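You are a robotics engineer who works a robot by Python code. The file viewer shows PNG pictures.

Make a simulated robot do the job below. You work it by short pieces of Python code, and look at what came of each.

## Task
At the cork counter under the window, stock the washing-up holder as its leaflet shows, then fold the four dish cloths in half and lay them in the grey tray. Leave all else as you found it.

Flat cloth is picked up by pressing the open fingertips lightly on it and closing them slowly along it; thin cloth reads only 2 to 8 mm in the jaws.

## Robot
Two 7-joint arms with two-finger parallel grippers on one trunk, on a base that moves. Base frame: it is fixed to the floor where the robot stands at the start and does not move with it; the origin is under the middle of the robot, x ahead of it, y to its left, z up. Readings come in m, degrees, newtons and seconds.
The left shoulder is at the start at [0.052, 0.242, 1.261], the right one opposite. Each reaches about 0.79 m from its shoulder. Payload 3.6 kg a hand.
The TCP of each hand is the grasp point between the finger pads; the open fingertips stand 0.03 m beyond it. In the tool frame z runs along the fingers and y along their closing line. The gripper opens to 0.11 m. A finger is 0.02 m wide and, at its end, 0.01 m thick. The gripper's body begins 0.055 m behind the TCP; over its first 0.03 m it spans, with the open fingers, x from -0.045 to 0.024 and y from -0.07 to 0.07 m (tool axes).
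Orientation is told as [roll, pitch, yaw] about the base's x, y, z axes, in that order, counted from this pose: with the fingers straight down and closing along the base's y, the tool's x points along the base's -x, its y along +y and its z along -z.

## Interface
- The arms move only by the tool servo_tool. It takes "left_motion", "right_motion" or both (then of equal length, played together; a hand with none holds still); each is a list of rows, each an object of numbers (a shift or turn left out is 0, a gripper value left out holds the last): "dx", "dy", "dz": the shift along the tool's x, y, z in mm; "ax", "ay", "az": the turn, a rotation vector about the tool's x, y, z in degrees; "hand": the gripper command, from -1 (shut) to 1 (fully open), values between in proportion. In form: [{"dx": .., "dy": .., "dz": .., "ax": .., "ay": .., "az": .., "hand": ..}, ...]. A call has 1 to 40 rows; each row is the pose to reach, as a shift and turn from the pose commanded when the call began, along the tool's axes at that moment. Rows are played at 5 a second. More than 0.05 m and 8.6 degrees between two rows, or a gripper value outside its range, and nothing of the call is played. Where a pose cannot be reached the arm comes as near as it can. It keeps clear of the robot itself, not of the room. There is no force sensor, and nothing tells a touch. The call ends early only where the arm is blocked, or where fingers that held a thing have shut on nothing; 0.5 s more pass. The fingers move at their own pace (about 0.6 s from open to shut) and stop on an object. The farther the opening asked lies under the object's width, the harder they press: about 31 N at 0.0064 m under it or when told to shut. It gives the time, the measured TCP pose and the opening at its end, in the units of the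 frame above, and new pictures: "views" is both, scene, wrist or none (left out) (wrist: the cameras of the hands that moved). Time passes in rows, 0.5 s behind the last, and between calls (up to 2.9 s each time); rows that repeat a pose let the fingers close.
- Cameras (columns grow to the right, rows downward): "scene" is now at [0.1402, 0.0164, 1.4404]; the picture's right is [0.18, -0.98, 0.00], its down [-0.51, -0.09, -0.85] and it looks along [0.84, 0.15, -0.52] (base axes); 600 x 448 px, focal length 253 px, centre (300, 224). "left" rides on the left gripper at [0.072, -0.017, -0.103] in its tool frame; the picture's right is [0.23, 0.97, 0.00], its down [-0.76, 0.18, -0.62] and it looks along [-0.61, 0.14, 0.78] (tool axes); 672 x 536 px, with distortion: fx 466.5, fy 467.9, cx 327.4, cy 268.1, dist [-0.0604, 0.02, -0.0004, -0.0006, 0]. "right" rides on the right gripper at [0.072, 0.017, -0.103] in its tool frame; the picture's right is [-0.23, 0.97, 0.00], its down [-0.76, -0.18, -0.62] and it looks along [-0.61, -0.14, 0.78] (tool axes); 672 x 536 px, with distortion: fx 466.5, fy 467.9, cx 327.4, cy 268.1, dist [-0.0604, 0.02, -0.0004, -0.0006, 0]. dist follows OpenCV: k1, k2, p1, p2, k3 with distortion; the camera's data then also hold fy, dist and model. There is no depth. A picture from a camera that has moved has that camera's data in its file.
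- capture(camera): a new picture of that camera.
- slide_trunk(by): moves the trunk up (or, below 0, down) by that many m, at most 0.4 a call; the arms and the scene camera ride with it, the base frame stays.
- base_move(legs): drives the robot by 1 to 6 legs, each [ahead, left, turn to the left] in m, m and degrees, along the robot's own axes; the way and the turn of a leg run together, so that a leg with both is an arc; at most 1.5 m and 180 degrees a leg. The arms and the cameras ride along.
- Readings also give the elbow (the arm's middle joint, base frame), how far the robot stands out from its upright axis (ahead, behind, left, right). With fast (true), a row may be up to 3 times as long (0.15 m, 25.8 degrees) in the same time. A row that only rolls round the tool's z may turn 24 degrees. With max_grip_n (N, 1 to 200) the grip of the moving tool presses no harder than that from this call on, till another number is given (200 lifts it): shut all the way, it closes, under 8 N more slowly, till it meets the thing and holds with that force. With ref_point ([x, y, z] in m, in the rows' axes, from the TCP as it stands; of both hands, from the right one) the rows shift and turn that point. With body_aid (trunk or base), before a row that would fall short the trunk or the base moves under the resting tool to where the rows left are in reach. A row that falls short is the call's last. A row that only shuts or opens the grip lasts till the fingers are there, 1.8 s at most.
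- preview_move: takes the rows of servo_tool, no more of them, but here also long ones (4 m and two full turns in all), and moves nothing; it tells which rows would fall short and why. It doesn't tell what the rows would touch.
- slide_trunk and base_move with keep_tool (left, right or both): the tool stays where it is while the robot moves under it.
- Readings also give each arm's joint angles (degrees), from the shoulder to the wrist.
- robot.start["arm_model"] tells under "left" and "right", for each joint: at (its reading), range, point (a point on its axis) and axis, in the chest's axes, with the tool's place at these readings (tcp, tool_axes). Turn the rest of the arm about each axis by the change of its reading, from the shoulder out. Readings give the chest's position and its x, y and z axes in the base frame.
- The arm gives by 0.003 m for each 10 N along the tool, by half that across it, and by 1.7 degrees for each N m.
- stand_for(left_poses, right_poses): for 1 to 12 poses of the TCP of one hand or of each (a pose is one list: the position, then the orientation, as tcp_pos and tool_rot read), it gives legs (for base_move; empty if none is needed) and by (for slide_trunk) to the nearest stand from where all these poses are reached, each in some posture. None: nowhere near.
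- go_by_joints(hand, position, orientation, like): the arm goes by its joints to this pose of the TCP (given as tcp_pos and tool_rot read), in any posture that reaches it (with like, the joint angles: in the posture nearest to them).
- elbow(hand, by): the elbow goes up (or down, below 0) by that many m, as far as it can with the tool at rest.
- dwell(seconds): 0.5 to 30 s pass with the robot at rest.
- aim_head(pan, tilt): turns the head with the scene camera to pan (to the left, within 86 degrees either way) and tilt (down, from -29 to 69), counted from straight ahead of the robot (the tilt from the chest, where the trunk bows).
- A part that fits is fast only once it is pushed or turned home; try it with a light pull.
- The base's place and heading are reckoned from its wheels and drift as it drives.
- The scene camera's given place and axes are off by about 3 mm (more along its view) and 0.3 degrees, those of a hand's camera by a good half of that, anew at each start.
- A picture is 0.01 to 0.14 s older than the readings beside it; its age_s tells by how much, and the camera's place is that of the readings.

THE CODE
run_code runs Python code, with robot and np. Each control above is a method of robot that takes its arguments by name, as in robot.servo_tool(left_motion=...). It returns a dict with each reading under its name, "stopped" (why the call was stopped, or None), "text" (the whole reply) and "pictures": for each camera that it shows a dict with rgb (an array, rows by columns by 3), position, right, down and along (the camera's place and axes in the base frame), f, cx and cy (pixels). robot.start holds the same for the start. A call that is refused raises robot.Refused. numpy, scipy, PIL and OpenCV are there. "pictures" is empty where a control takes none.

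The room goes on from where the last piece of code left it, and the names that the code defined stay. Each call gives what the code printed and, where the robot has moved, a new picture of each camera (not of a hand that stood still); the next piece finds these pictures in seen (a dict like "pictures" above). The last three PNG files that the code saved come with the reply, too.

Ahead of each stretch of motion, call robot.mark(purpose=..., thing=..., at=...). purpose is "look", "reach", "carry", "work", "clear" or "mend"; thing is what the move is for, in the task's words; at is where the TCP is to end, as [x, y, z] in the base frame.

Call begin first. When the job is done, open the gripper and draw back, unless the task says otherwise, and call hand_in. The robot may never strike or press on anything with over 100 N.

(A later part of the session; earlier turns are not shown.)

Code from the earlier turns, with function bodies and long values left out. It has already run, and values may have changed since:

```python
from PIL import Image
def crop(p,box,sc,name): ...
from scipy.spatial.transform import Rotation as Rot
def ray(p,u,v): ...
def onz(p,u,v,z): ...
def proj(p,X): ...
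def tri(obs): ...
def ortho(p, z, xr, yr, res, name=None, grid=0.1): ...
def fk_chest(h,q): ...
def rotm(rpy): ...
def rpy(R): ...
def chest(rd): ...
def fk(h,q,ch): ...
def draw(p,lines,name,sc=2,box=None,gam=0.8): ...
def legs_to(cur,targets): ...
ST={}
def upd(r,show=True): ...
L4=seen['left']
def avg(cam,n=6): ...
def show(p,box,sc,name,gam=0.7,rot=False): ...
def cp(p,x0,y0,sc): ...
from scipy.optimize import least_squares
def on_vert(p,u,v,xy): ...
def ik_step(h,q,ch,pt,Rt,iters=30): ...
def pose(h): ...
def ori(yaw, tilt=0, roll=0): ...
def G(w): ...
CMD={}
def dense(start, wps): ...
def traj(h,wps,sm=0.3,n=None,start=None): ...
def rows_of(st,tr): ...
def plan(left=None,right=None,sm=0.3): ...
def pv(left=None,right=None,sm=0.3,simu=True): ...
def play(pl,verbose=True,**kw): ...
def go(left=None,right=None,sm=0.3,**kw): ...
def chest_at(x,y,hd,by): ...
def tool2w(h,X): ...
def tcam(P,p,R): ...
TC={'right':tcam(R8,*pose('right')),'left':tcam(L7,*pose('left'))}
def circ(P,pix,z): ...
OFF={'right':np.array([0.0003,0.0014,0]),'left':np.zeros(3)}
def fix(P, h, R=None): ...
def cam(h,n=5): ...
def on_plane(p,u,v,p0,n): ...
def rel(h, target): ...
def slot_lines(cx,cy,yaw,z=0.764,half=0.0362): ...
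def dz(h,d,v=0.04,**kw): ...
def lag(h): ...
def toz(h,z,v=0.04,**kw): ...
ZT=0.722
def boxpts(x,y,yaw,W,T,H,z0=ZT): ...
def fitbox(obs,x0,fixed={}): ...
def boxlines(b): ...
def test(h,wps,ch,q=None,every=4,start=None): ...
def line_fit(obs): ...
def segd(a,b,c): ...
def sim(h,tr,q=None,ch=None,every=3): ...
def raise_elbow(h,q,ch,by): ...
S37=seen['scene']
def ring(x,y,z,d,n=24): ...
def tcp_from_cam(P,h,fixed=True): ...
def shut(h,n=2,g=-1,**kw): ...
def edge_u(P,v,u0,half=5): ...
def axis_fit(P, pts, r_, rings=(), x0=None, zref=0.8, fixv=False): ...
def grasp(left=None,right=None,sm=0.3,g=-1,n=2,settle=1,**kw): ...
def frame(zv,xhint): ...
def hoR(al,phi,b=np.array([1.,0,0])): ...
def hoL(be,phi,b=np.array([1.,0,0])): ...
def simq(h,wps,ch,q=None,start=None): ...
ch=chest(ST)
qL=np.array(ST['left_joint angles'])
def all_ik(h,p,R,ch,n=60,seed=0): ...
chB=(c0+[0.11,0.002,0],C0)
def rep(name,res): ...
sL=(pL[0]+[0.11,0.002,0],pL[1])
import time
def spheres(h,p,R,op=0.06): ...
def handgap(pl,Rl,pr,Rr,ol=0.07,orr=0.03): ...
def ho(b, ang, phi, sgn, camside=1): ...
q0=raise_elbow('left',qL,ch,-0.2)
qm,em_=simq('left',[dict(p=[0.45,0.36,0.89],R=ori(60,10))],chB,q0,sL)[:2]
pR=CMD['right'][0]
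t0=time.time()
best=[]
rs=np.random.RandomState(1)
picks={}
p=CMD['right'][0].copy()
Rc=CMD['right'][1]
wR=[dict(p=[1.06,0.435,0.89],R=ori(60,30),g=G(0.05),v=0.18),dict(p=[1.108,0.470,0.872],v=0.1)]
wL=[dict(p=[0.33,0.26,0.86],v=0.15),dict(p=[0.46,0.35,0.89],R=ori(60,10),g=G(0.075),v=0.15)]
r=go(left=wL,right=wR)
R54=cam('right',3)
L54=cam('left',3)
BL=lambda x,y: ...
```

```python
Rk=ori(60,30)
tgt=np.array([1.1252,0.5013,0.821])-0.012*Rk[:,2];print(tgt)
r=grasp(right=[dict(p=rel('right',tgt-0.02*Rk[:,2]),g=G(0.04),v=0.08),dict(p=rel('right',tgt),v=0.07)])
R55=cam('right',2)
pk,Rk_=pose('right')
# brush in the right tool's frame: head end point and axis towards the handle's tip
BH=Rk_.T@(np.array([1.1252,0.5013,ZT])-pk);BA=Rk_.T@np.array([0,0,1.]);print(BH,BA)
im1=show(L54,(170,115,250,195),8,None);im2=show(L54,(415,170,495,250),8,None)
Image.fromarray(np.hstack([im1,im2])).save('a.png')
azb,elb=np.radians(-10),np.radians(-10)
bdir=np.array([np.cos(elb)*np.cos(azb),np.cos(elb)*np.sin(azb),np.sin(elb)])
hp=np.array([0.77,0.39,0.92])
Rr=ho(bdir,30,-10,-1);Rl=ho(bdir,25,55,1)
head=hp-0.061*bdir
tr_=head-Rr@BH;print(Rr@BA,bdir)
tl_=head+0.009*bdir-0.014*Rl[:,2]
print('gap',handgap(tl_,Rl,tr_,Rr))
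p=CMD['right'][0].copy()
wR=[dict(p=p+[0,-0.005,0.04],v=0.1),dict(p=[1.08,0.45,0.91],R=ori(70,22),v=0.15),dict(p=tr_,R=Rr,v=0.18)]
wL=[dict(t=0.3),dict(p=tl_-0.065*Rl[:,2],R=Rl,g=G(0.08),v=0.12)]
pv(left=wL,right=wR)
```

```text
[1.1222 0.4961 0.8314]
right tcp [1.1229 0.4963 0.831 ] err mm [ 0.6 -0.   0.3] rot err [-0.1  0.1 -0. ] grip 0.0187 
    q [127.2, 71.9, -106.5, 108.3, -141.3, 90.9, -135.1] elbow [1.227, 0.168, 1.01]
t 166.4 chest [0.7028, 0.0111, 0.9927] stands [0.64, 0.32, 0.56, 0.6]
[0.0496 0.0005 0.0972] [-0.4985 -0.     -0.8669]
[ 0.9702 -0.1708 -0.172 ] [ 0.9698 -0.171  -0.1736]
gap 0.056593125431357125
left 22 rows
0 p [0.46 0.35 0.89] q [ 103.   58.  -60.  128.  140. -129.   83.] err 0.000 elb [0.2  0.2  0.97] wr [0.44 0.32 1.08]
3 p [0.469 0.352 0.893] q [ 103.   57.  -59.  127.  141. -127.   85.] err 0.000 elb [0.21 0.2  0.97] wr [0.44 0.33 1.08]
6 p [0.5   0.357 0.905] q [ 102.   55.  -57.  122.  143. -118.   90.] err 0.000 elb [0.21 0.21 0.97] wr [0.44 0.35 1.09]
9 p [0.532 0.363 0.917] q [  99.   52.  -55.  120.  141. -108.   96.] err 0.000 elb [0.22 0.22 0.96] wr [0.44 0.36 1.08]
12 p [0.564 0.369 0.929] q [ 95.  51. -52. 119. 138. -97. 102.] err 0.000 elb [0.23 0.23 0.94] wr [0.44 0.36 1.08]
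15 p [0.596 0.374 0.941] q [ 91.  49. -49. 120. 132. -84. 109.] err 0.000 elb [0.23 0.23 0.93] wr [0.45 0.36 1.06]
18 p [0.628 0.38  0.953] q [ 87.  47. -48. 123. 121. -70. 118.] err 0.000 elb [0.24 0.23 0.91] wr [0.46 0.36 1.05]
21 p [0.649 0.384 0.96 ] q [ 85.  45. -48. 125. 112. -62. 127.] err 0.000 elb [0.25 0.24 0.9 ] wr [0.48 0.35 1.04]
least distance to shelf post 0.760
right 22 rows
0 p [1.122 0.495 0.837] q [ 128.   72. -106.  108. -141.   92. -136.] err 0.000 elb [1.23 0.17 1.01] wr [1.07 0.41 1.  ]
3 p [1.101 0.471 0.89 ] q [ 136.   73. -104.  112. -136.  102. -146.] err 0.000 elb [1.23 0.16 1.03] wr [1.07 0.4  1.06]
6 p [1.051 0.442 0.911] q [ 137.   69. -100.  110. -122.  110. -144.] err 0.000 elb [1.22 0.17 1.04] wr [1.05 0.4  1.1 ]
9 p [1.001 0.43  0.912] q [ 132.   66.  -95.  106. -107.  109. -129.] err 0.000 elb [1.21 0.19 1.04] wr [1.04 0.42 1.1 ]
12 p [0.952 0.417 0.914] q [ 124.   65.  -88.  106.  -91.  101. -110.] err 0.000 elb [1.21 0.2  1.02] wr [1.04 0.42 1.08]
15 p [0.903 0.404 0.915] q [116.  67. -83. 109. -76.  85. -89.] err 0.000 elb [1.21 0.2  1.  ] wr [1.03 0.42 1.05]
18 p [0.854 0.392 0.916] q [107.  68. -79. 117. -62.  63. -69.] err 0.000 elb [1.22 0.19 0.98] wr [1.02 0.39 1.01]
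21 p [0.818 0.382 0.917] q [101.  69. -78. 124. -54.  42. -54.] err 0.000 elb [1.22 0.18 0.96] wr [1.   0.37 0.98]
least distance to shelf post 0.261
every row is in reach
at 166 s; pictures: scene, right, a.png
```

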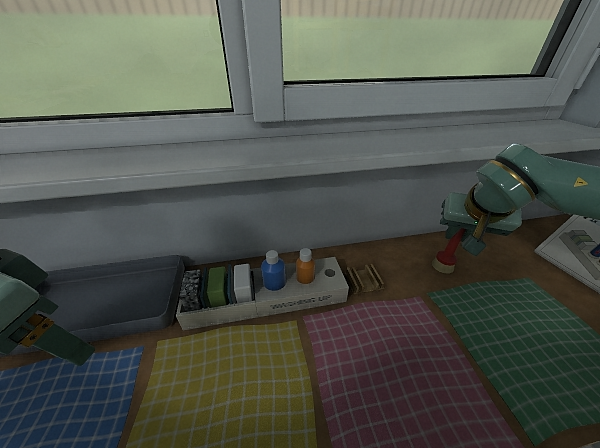

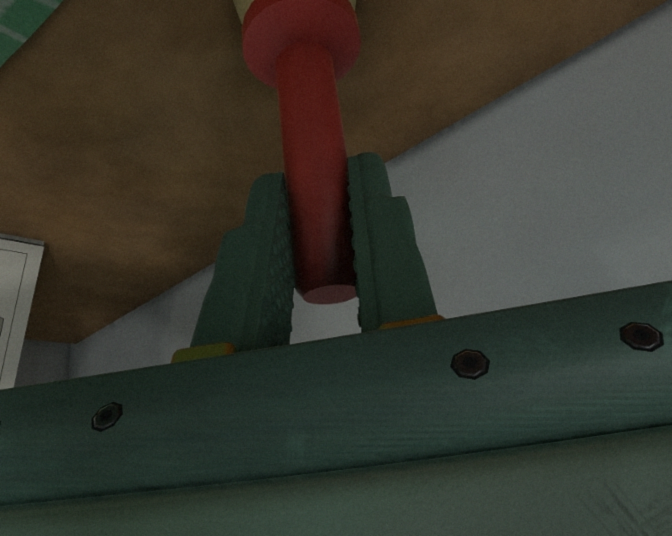

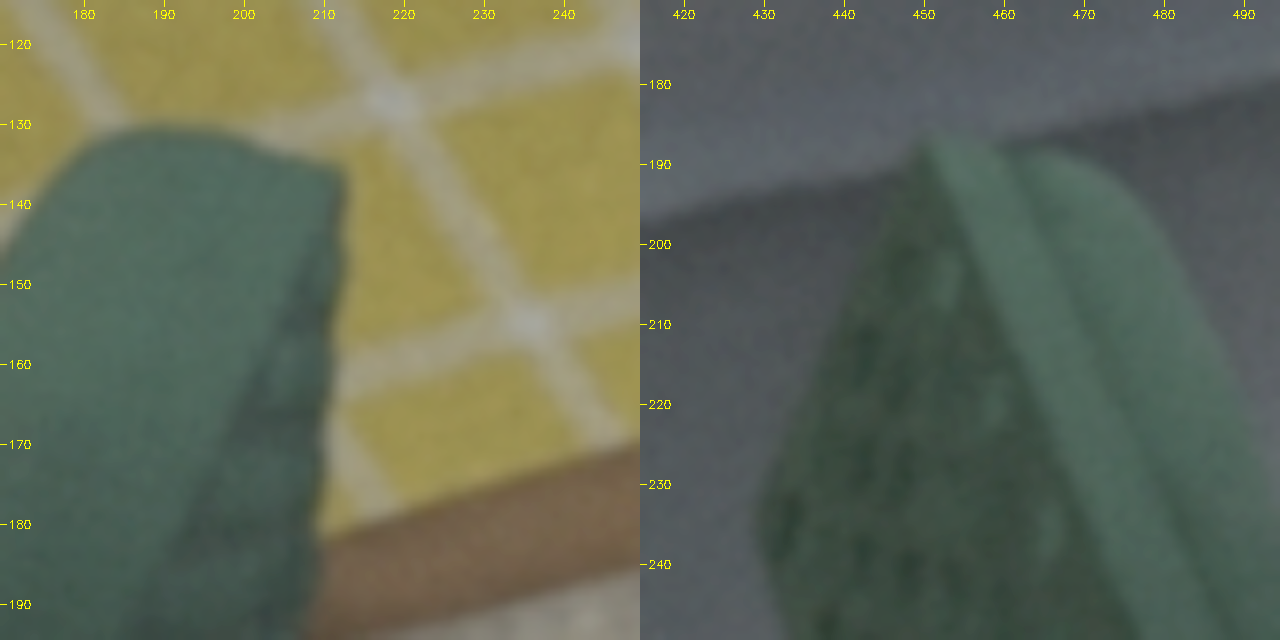

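```python
for u,v in[(213,135.7),(450,185.3),(428.5,235)]: print(onz(TC['left'],u,v,0.03))
a_,b_=onz(TC['left'],213,135.7,0.03),onz(TC['left'],450,185.3,0.03)
OFF['left']=np.array([0.01-(a_[0]+b_[0])/2,-(a_[1]+b_[1])/2,0]);print(OFF)
robot.mark(purpose='carry',thing='brush',at=[float(x) for x in tr_])
r=go(left=wL,right=wR)
L56=cam('left',4);R56=cam('right',2)
def brush_lines(hd,ax):
    ax=ax/np.linalg.norm(ax);u=np.cross(ax,[0.3,0.5,0.8]);u/=np.linalg.norm(u);v=np.cross(ax,u);t=np.linspace(0,2*np.pi,25)
    return [hd+s_*ax+d/2*(np.outer(np.cos(t),u)+np.outer(np.sin(t),v)) for s_,d in((0,0.048),(0.024,0.042),(0.031,0.042),(0.119,0.02))]
pr_,Rr_=pose('right');hd=pr_+Rr_@BH;ax=Rr_@BA
draw(L56,brush_lines(hd,ax),'a.png',sc=2.5,box=(100,0,600,380),gam=0.6);
```

```text
[ 0.0114 -0.0384  0.03  ]
[0.012  0.0375 0.03  ]
[-0.008   0.0376  0.03  ]
{'right': array([0.0003, 0.0014, 0.    ]), 'left': array([-0.0017,  0.0005,  0.    ])}
left tcp [0.649  0.3843 0.9609] err mm [0.3 0.7 0.6] rot err [0.1 0.1 0.3] grip 0.0799 
    q [86.5, 45.1, -48.8, 125.0, 111.6, -60.9, 127.5] elbow [0.248, 0.2359, 0.902]
right tcp [0.8179 0.3815 0.9174] err mm [ 0.3 -0.6  0.1] rot err [ 0.  -0.  -0.3] grip 0.0187 
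    q [102.0, 69.2, -79.4, 124.4, -53.2, 41.8, -54.3] elbow [1.221, 0.1831, 0.967]
t 171.2 chest [0.7029, 0.0116, 0.9921] stands [0.55, 0.32, 0.52, 0.59]
at 171 s; pictures: scene, right, left, a.png
```

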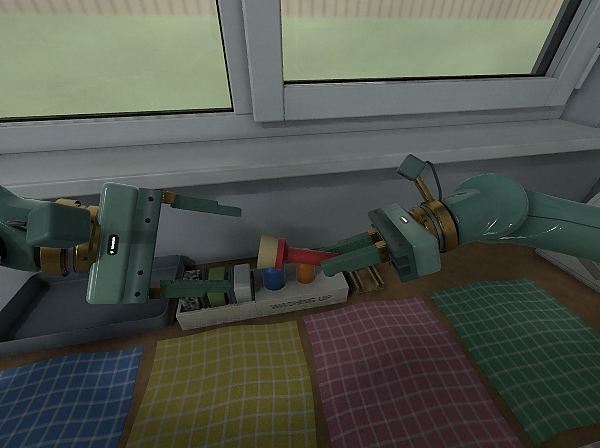

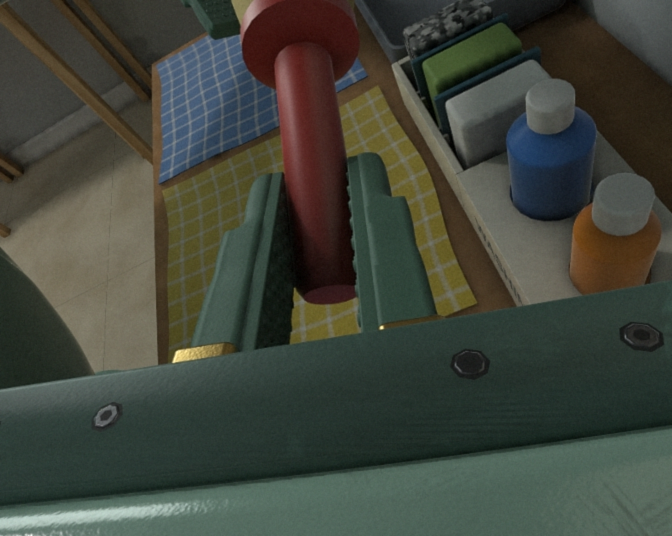

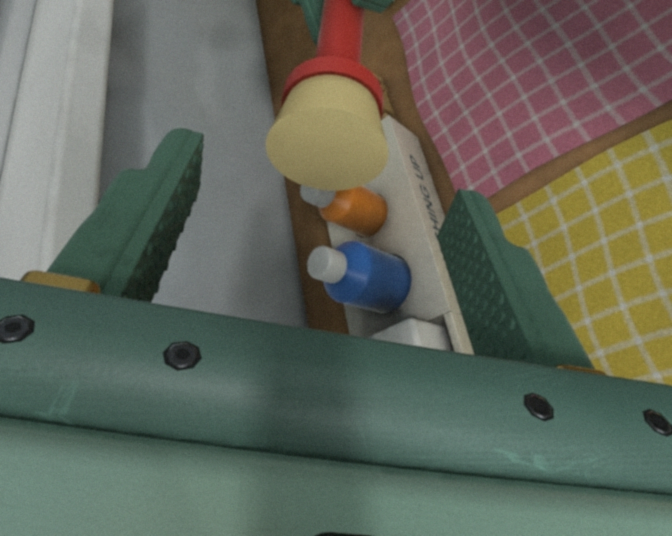

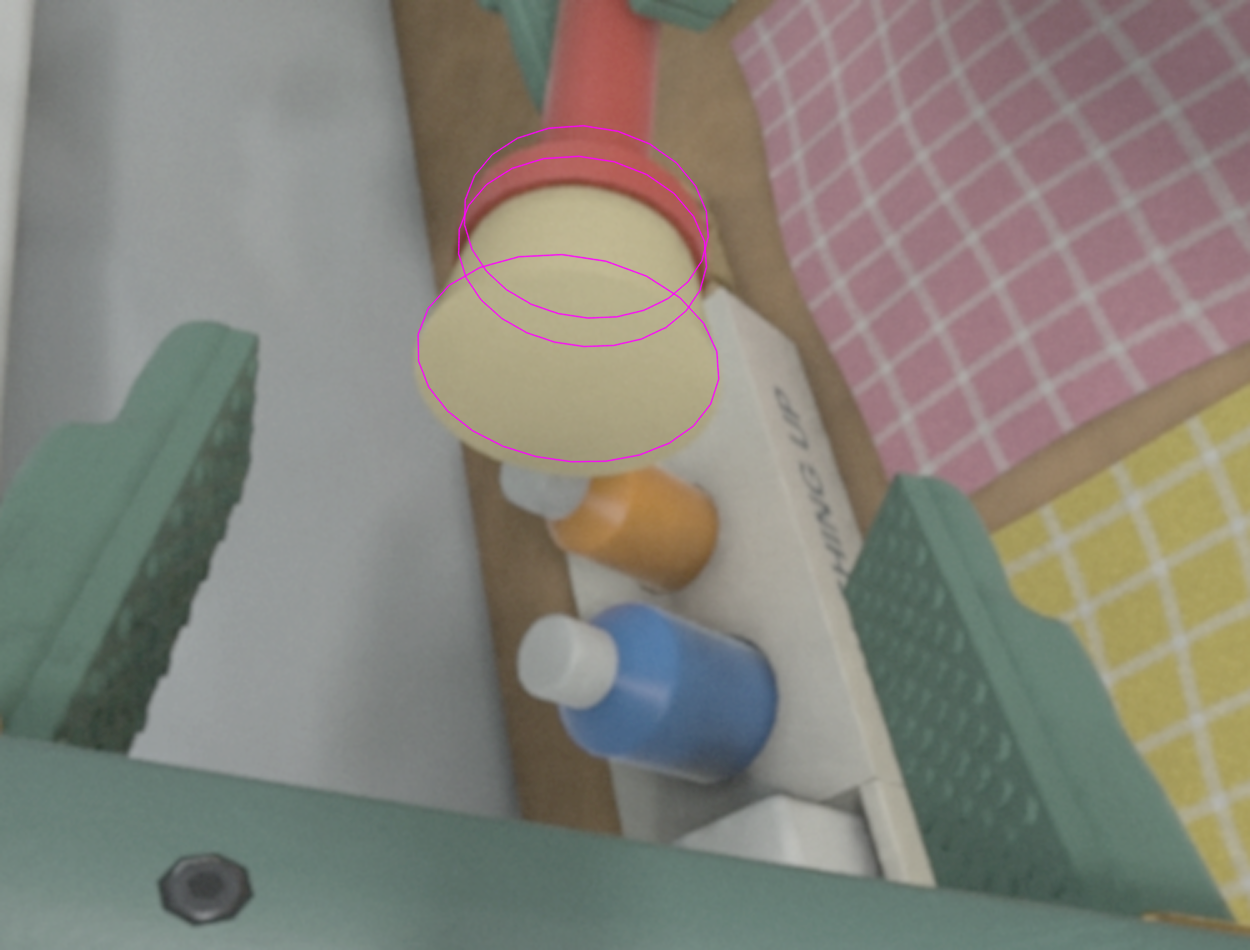

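```python
corr=0.0024*L56['down']
tl=hd+corr+0.007*ax-0.007*Rl[:,2];print(tl)
robot.mark(purpose='reach',thing='brush',at=[float(x) for x in tl])
r=grasp(left=[dict(p=rel('left',tl-0.03*Rl[:,2]),g=G(0.072),v=0.08),dict(p=rel('left',tl),v=0.06)])
print('right now',pose('right')[0],pr_)
L57=cam('left',3);R57=cam('right',1)
draw(L57,brush_lines(hd+corr,ax),'a.png',sc=2.5,box=(100,0,600,380),gam=0.6);
```

```text
[0.7096 0.3987 0.9317]
left tcp [0.7091 0.3991 0.9317] err mm [-0.2  1.   0.6] rot err [-0.2  0.   0.1] grip 0.0459 
    q [86.0, 34.5, -55.1, 120.3, 99.2, -58.8, 131.3] elbow [0.2948, 0.2671, 0.8822]
t 174.1 chest [0.7028, 0.0117, 0.9921] stands [0.56, 0.32, 0.47, 0.59]
right now [0.8179 0.382  0.9178] [0.8179 0.3815 0.9174]
at 174 s; pictures: scene, left, a.png
```

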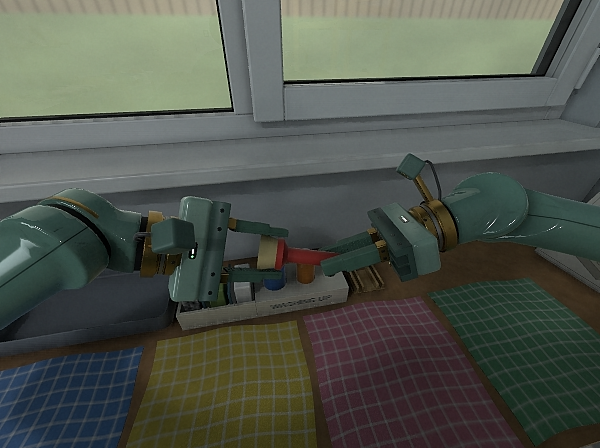

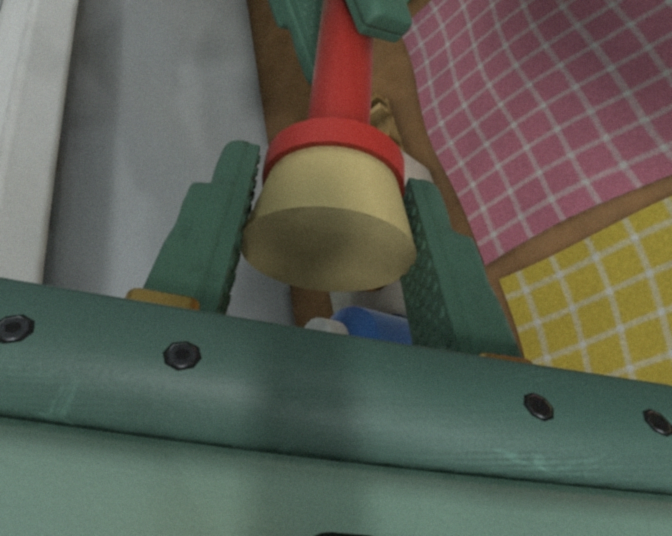

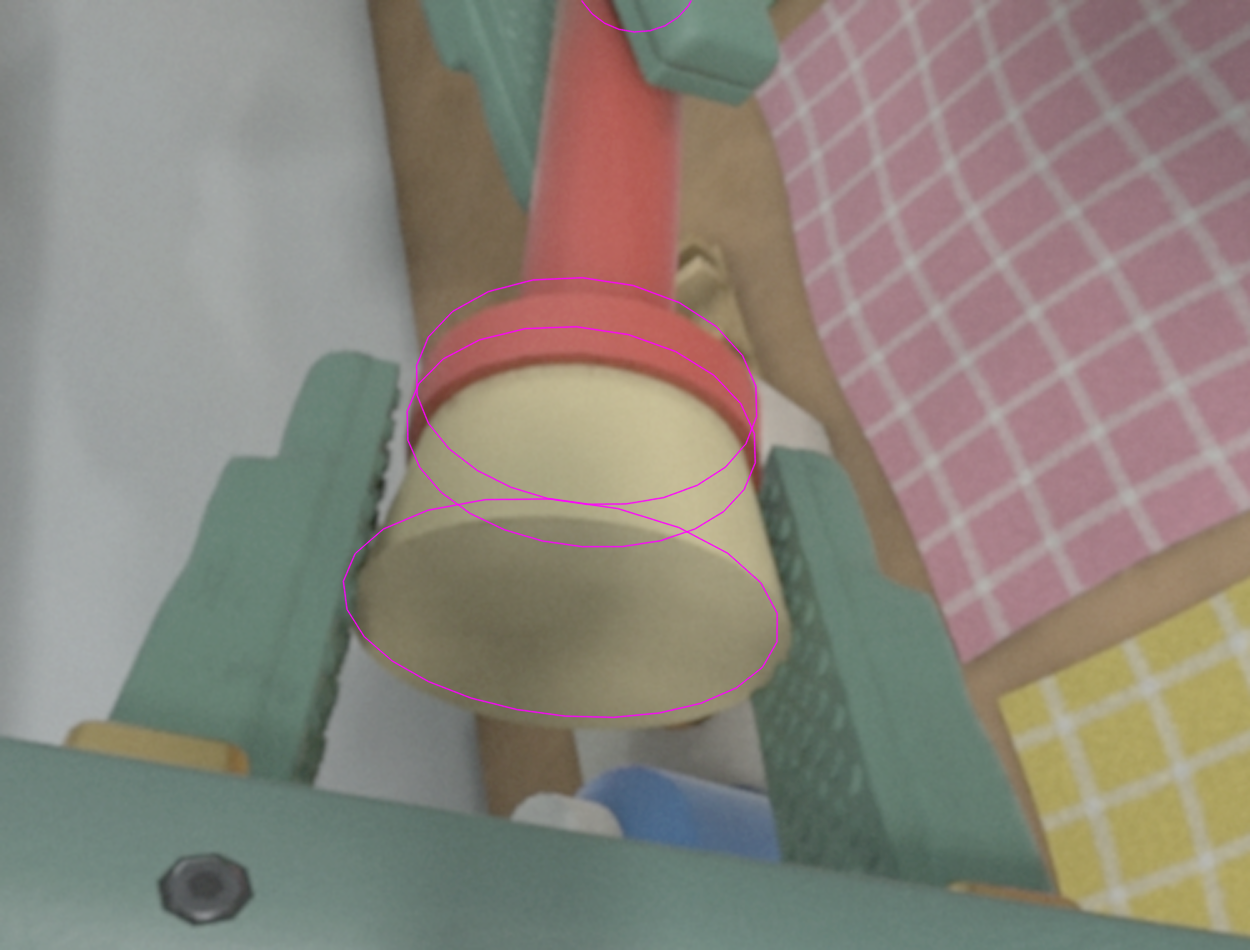

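```python
p,Rc=CMD['right']
robot.mark(purpose='clear',thing='brush',at=[float(x) for x in p-0.15*Rc[:,2]])
r=go(right=[dict(g=G(0.05),t=0.3),dict(t=0.3),dict(p=p-0.06*Rc[:,2],v=0.1),dict(p=p-0.15*Rc[:,2]+[0,0.01,-0.02],v=0.18)],sm=0.25)
L58=cam('left',4);R58=cam('right',2)
draw(L58,brush_lines(hd+corr,ax),'a.png',sc=4,box=(210,0,450,310),gam=0.6);
```

```text
right tcp [0.9587 0.3807 0.9483] err mm [0.2 0.2 0.9] rot err [-0.1 -0.1 -0.2] grip 0.0496 
    q [98.9, 85.5, -71.2, 112.7, -44.9, 71.5, -80.3] elbow [1.2509, 0.1, 0.982]
t 176.9 chest [0.7029, 0.0117, 0.9921] stands [0.56, 0.32, 0.47, 0.61]
at 177 s; pictures: scene, right, a.png
```

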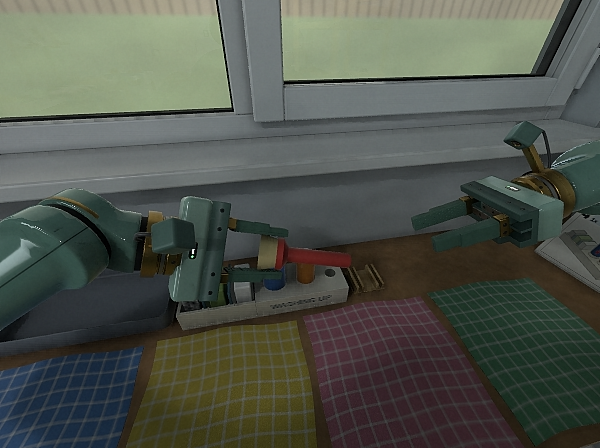

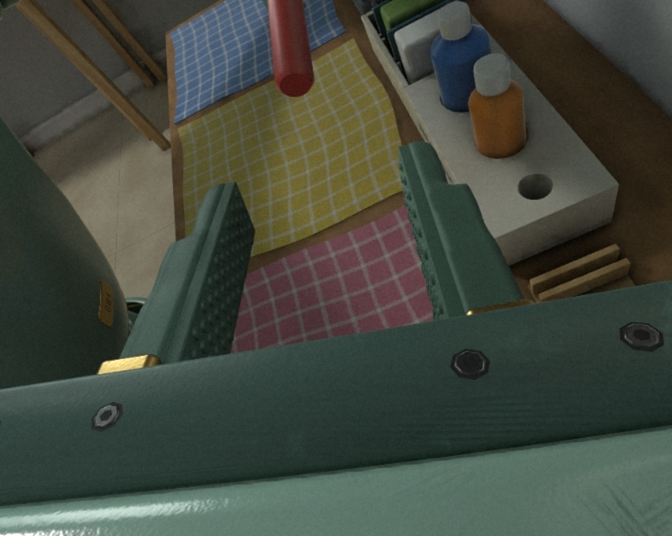

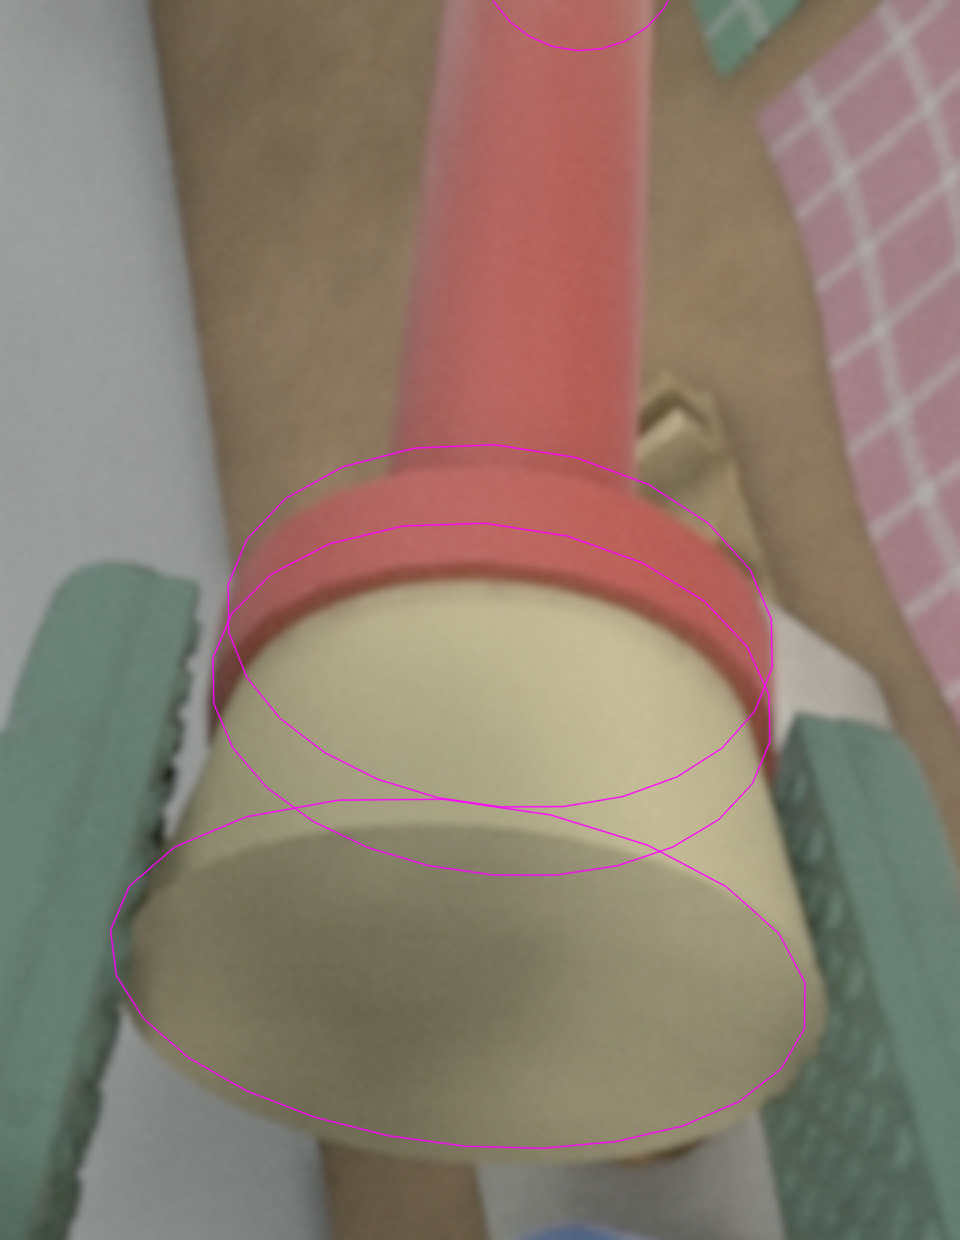

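```python
S58=seen['scene'] if 'scene' in seen else None
c=cp(L58,210,0,4)
rim=[c(*k)[1:] for k in[(122,960),(170,875),(280,835),(420,823),(570,840),(700,890),(800,965),(826,1020),(790,1090),(660,1150),(500,1163),(330,1135),(190,1075)]]
sil=[c(*k)[1:] for k in[(443,5),(428,150),(410,300),(392,450),(655,5),(649,150),(642,300),(635,470)]]
tipR=(294.5,85)
def brush_fit(PL,rim,sil,extra,hd0,ax0):
    u=np.cross(ax0,[0.3,0.5,0.8]);u/=np.linalg.norm(u);v=np.cross(ax0,u)
    def get(x):
        a=ax0+x[3]*u+x[4]*v;return hd0+x[:3],a/np.linalg.norm(a)
    def res(x):
        h_,a=get(x);out=[]
        for k in rim: out.append((np.linalg.norm(on_plane(PL,*k,h_,a)-h_)-x[5])*1000)
        for k in sil:
            o,d=ray(PL,*k);n=np.cross(d,a);n/=np.linalg.norm(n);out.append((abs((o-h_)@n)-x[6])*1000)
        for P,k,wt in extra:
            o,d=ray(P,*k);e=h_+0.121*a-o;out+=list((e-d*(e@d))*1000*wt)
        out+=[(x[5]-0.0236)*2000,(x[6]-0.0098)*2000]
        return out
    o=least_squares(res,[0,0,0,0,0,0.0236,0.0098],x_scale=[.001]*3+[.01]*2+[.001]*2);return get(o.x),o.x,np.abs(o.fun).max()
(h1,a1),x_,e=brush_fit(L58,rim,sil,[],hd+corr,ax);print(x_,e,np.degrees(np.arccos(a1@ax)))
(h2,a2),x_,e=brush_fit(L58,rim,sil,[(R58,tipR,0.15)],hd+corr,ax);print(x_,e,np.degrees(np.arccos(a2@ax)),np.degrees(np.arccos(a2@a1)))
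print(proj(R58,h1+0.121*a1),proj(R58,h2+0.121*a2),proj(R58,hd+0.121*ax))
pl_,Rl_=pose('left');LH=Rl_.T@(h2-pl_);LA=Rl_.T@a2;print(LH,LA)
def upright(R0,a_tool,target=np.array([0,0,-1.])):
    a=R0@a_tool;k=np.cross(a,target);s_=np.linalg.norm(k)
    return Rot.from_rotvec(k/s_*np.arctan2(s_,a@target)).as_matrix()@R0
Rp=upright(ori(40,25),LA)
hole=np.array([0.8435,0.491,0.7665])
def tcp_for_tip(tip): return np.array(tip)-Rp@(LH+0.122*LA)
print(rpy(Rp),tcp_for_tip(hole))
wL=[dict(p=tcp_for_tip(hole+[-0.03,-0.055,0.05]),R=Rp,v=0.12),dict(p=tcp_for_tip(hole+[0.005,-0.012,0.022]),v=0.1),dict(p=tcp_for_tip(hole+[0,0,0.01]),v=0.06)]
pv(left=wL)
st,tr=traj('left',wL)
print(np.round([p_+R_@(LH+0.122*LA) for p_,R_,g in tr],3))
print('gap',min(handgap(p_,R_,*pose('right'),0.046,0.05) for p_,R_,g in tr))
```

```text
[-0.003  -0.002   0.0017  0.0058 -0.028   0.0236  0.0098] 0.6310842422766021 1.6390546786994644
[-0.0027 -0.0016  0.0012  0.0038 -0.0275  0.0236  0.0098] 0.630600113910803 1.591976754330353 0.11623250006911769
[[292.4798  74.7707]] [[294.0004  75.5733]] [[297.3756  86.5733]]
[-0.0016  0.0006 -0.0024] [ 0.433  -0.0243  0.9011]
[  1.5446 -25.6596  39.3391] [0.8435 0.4903 0.8857]
left 21 rows
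0 p [0.712 0.399 0.931] q [ 87.  34. -55. 120. 100. -60. 129.] err 0.000 elb [0.3  0.27 0.88] wr [0.54 0.36 1.01]
3 p [0.732 0.406 0.932] q [ 94.  28. -59. 112. 109. -71. 114.] err 0.000 elb [0.33 0.3  0.91] wr [0.58 0.39 1.04]
6 p [0.754 0.414 0.933] q [102.  20. -63. 104. 113. -82. 101.] err 0.000 elb [0.37 0.32 0.95] wr [0.62 0.4  1.07]
9 p [0.775 0.422 0.934] q [108.  13. -67.  97. 115. -92.  89.] err 0.000 elb [0.41 0.33 0.98] wr [0.67 0.4  1.09]
12 p [0.796 0.429 0.935] q [ 113.    5.  -70.   91.  114. -100.   77.] err 0.000 elb [0.45 0.33 1.  ] wr [0.72 0.39 1.1 ]
15 p [0.82  0.443 0.93 ] q [ 115.   -2.  -72.   84.  110. -105.   66.] err 0.000 elb [0.49 0.33 1.01] wr [0.76 0.39 1.1 ]
18 p [0.846 0.48  0.905] q [ 112.   -9.  -72.   70.  103. -101.   56.] err 0.000 elb [0.52 0.33 1.  ] wr [0.79 0.42 1.08]
20 p [0.844 0.49  0.896] q [ 111.   -9.  -72.   68.  102. -100.   53.] err 0.000 elb [0.52 0.33 0.99] wr [0.78 0.43 1.07]
least distance to shelf post 0.687
every row is in reach
[[0.827 0.377 0.91 ]
 [0.83  0.373 0.901]
 [0.832 0.371 0.892]
 [0.834 0.369 0.882]
 [0.834 0.368 0.872]
 [0.834 0.369 0.863]
 [0.832 0.371 0.854]
 [0.831 0.375 0.846]
 [0.828 0.379 0.839]
 [0.826 0.385 0.832]
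 [0.823 0.392 0.827]
 [0.82  0.401 0.823]
 [0.818 0.41  0.819]
 [0.816 0.42  0.817]
 [0.815 0.431 0.816]
 [0.82  0.444 0.811]
 [0.831 0.457 0.803]
 [0.841 0.47  0.794]
 [0.846 0.481 0.786]
 [0.845 0.488 0.779]
 [0.844 0.491 0.777]]
gap 0.035683070730695175
at 177 s; pictures: scene
```

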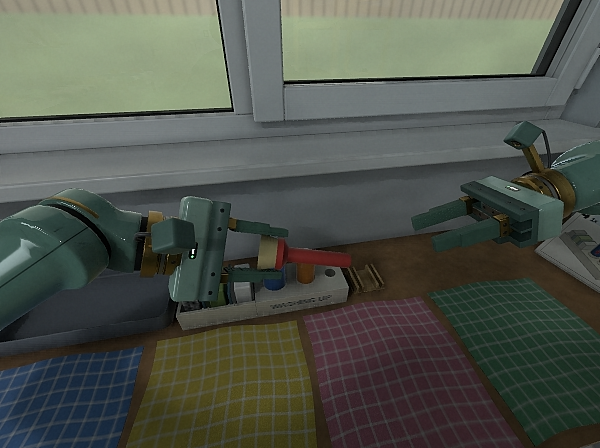

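```python
robot.mark(purpose='carry',thing='brush',at=[0.8435,0.49,0.848])
r=go(left=wL)
L59=cam('left',4);R59=cam('right',4);S59=avg('scene',3)
pl_,Rl_=pose('left')
draw(L59,brush_lines(pl_+Rl_@LH,Rl_@LA)+[ring(0.8435,0.491,0.7665,0.023),ring(0.7901,0.4895,0.7665,0.039)],'a.png',sc=3,box=(150,0,550,310),gam=0.6)
show(R59,(470,60,620,230),6,'b.png')
```

```text
left tcp [0.8431 0.4922 0.8953] err mm [-0.4  1.9 -0.4] rot err [-0.3  0.1  0.2] grip 0.0459 
    q [111.3, -8.9, -72.0, 67.5, 102.3, -100.3, 53.2] elbow [0.5258, 0.3281, 0.9899]
t 181.4 chest [0.7029, 0.0123, 0.9909] stands [0.65, 0.32, 0.3, 0.62]
at 181 s; pictures: scene, left, a.png, b.png
```

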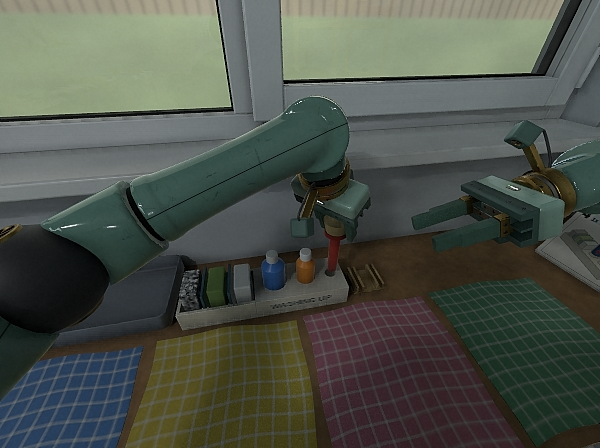

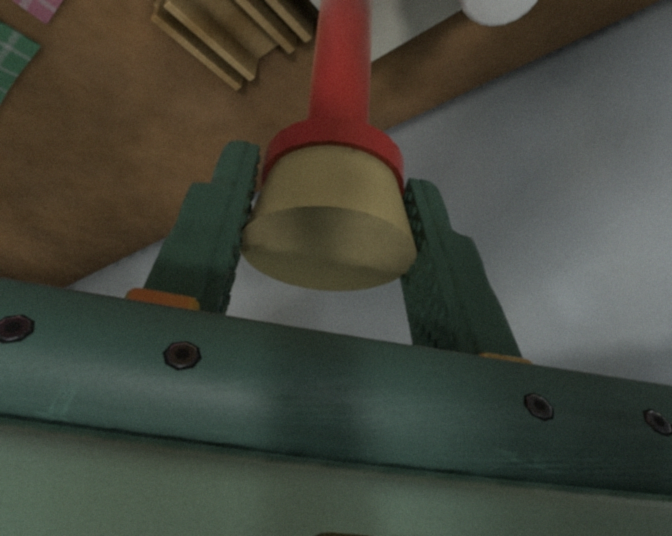

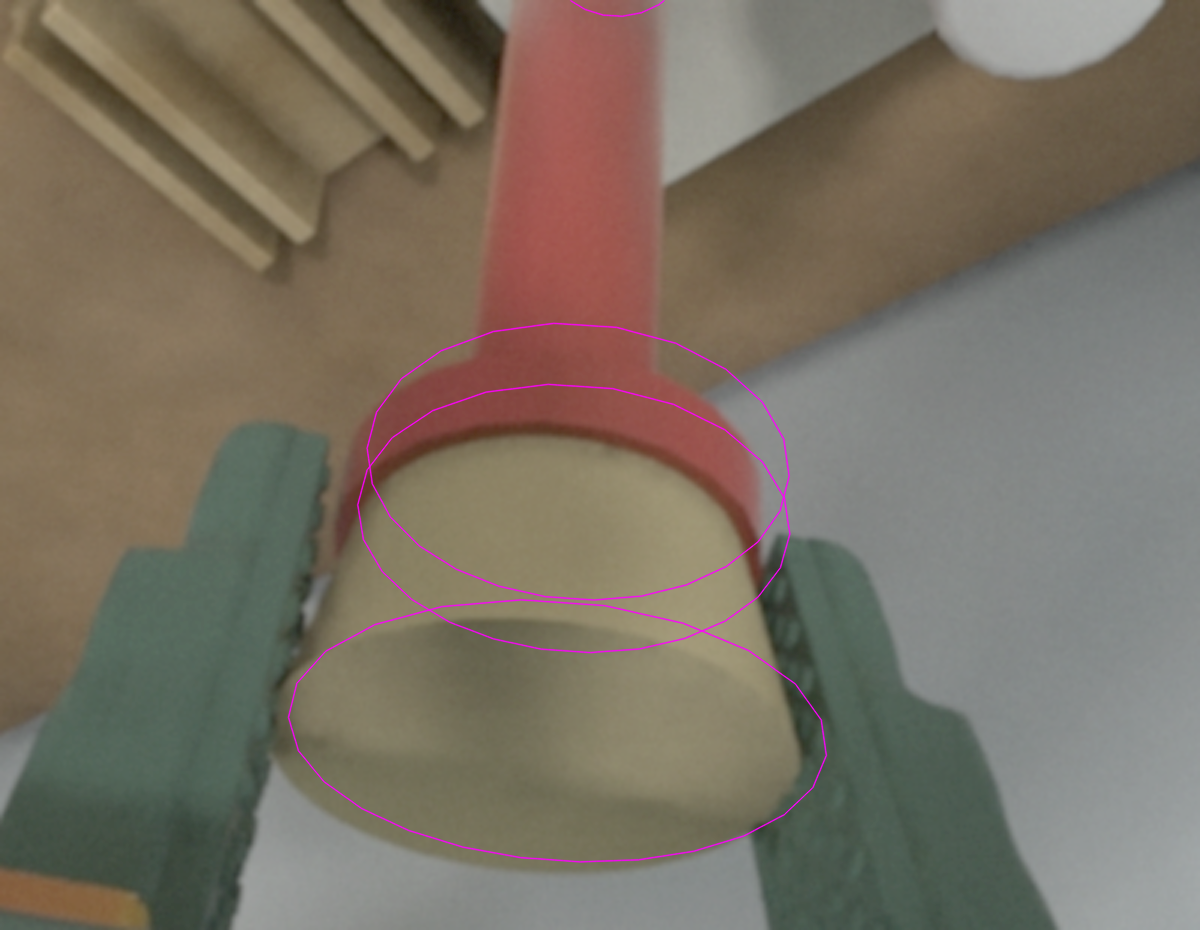

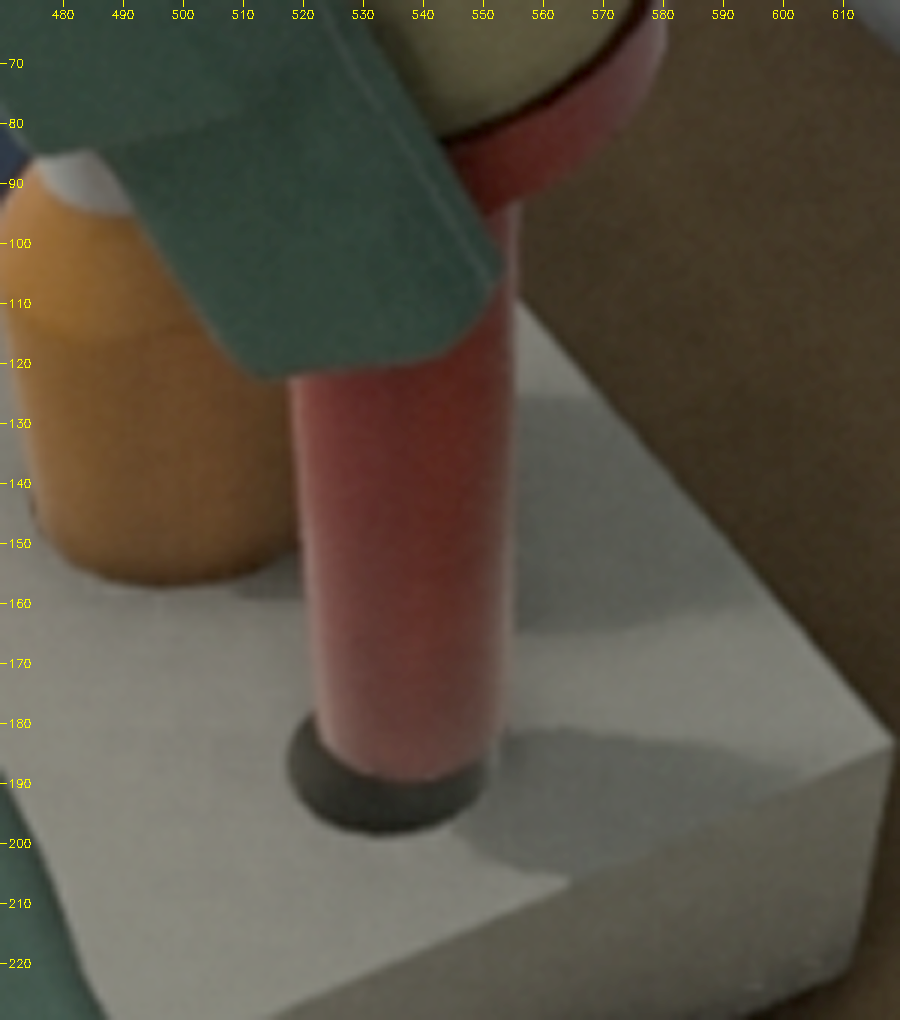

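```python
for P in(L57,L58,L59):
    p_,M=tcp_from_cam(P,'left');print(p_,rpy(M),P['tcp'][0],rpy(P['tcp'][1]))
c=cp(R59,470,60,6)
Hh=circ(R59,[c(*k)[1:] for k in[(310,712),(290,745),(295,790),(335,826),(390,837),(445,825),(482,790)]],0.7665);print('hole in right cam',Hh)
silR=[c(*k)[1:] for k in[(293,390),(300,500),(309,620),(315,700),(519,230),(517,400),(515,550),(512,690)]]
print('vertical fit',axis_fit(R59,silR,0.0098,x0=[0.8435,0.492,0.0098],fixv=True))
for z in(0.772,0.776,0.780): print(z,'tip ring',circ(R59,[c(*k)[1:] for k in[(322,735),(350,765),(405,781),(460,770),(495,735)]],z))
show(S59,(305,225,360,295),14,'a.png')
```

```text
[0.7096 0.3984 0.9309] [-63.7669  26.1628 114.4211] [0.7091 0.3991 0.9317] [-63.7  26.2 114.5]
[0.7097 0.3985 0.9309] [-63.7373  26.2252 114.5203] [0.7092 0.3992 0.9316] [-63.7  26.3 114.6]
[0.8446 0.4918 0.8958] [  1.4093 -25.4694  39.5608] [0.8431 0.4922 0.8953] [  1.4 -25.4  39.6]
hole in right cam (array([0.8416, 0.4911]), np.float64(0.0225045370985359), np.float64(0.0002805105594676366))
vertical fit (array([1.0344, 0.4052, 0.    ]), np.float64(9.779310393447847e-08))
0.772 tip ring (array([0.8409, 0.4939]), np.float64(0.01934287127153389), np.float64(0.00022717066625760167))
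0.776 tip ring (array([0.8437, 0.4926]), np.float64(0.019062376266153522), np.float64(0.0002238764170520123))
0.78 tip ring (array([0.8465, 0.4913]), np.float64(0.018781881260537415), np.float64(0.00022058216799178583))
at 181 s; pictures: a.png
```

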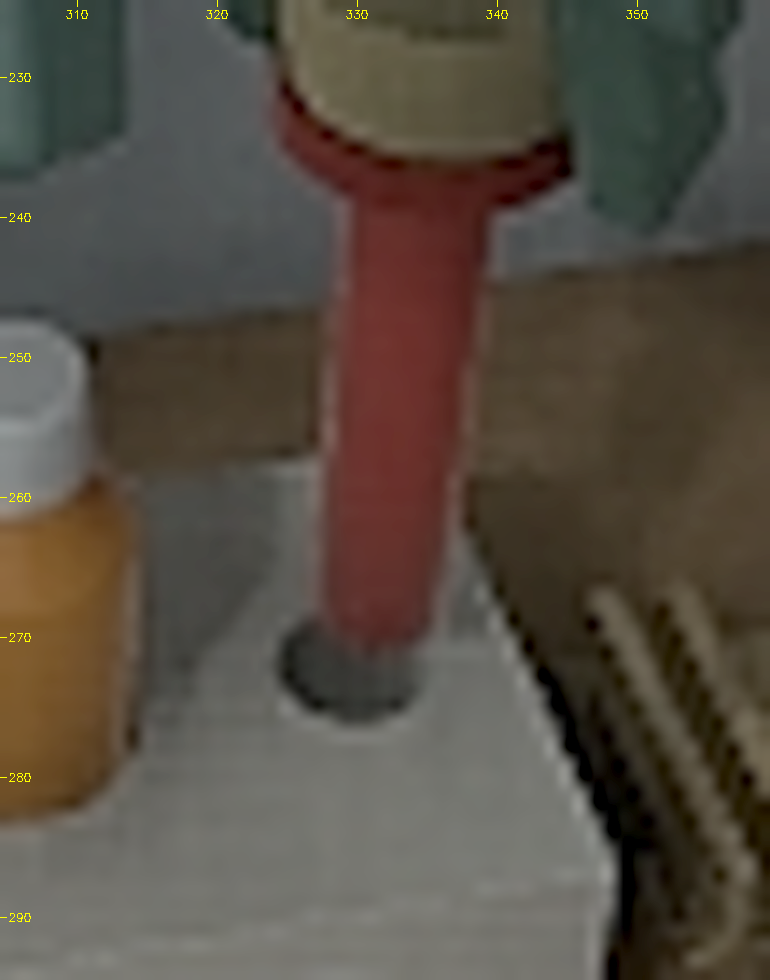

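```python
l0=lag('left').copy()
p=CMD['left'][0]+[-0.0034,-0.0008,0]
r=go(left=[dict(p=p+[0,0,-0.002],v=0.02),dict(p=p+[0,0,-0.018],v=0.03)],sm=0.25)
if lag('left')[2]-l0[2]<0.0015:
    r=go(left=[dict(p=p+[0,0,-0.041],v=0.05),dict(p=p+[0,0,-0.047],v=0.02)],sm=0.2)
L60=cam('left',1);R60=cam('right',2)
show(R60,(430,40,640,260),4,'b.png')
```

```text
left tcp [0.84   0.491  0.8782] err mm [-0.1  1.5  0.5] rot err [-0.3  0.1  0.2] grip 0.0459 
    q [109.3, -7.7, -73.0, 69.7, 100.4, -99.0, 53.4] elbow [0.52, 0.3299, 0.979]
t 182.7 chest [0.7029, 0.0123, 0.9909] stands [0.65, 0.32, 0.3, 0.61]
left tcp [0.84   0.4907 0.8486] err mm [-0.1  1.2 -0.1] rot err [-0.3  0.1  0.3] grip 0.0459 
    q [106.0, -7.1, -74.6, 70.8, 96.7, -96.3, 52.8] elbow [0.517, 0.3288, 0.9601]
t 184.0 chest [0.7029, 0.0122, 0.9909] stands [0.65, 0.32, 0.3, 0.62]
at 184 s; pictures: scene, left, b.png
```

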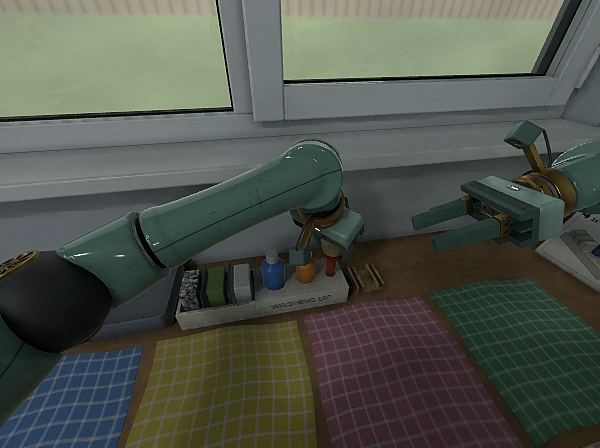

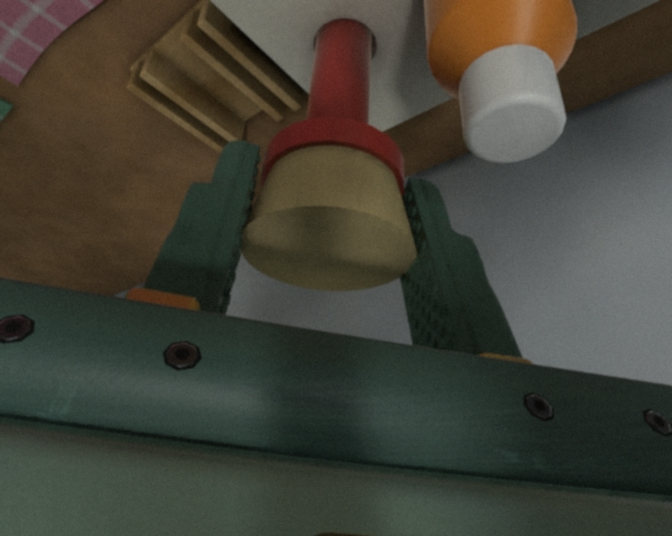

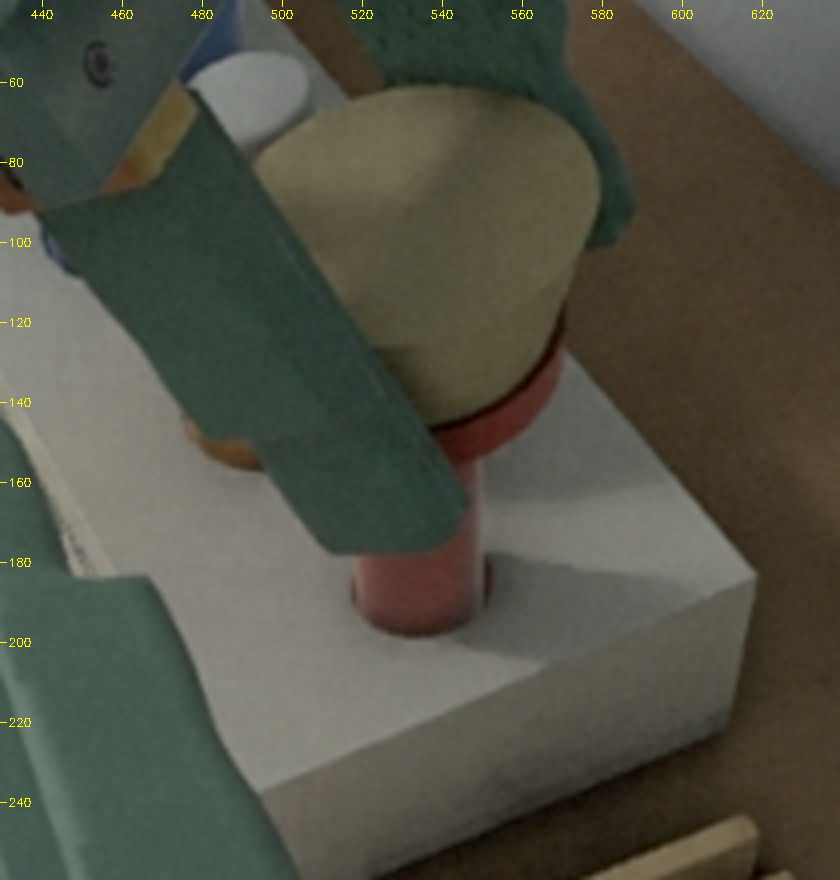

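```python
r=toz('left',CMD['left'][0][2]-0.005,0.02)
```

```text
cmd z 0.8437 tcp [0.8399 0.4907 0.8468] lag [-0.2  1.2  3.1] rot [1.6, -25.7, 39.6] grip 0.0459 t 184.7
at 185 s; pictures: scene
```

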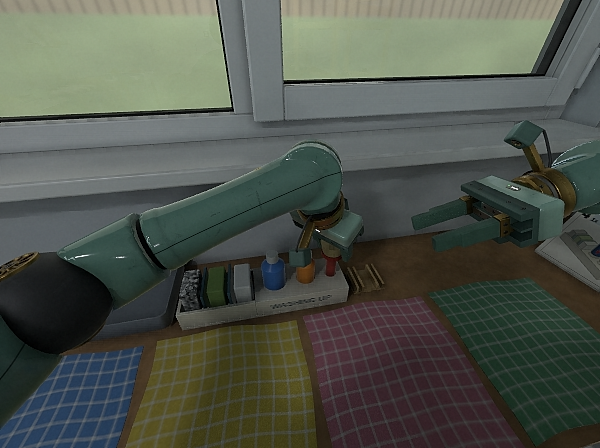

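```python
S61=avg('scene',3)
a=ortho(S61,0.7235,(0.7,1.35),(0.14,0.5),0.0007,grid=0.05)
Image.fromarray(np.rot90(a,-1)).save('a.png')
show(S37,(40,235,260,355),5.5,'b.png',gam=0.55)
show(L54,(260,80,672,380),3,'c.png',gam=0.7)
print('leg foot',onz(L4,592,205,0),onz(R58,165,150,0),onz(R58,160,82,0))
```

```text
leg foot [-0.608   0.5586  0.    ] [-0.5668 -0.3984  0.    ] [-1.0829 -0.4229  0.    ]
at 185 s; pictures: a.png, b.png, c.png
```

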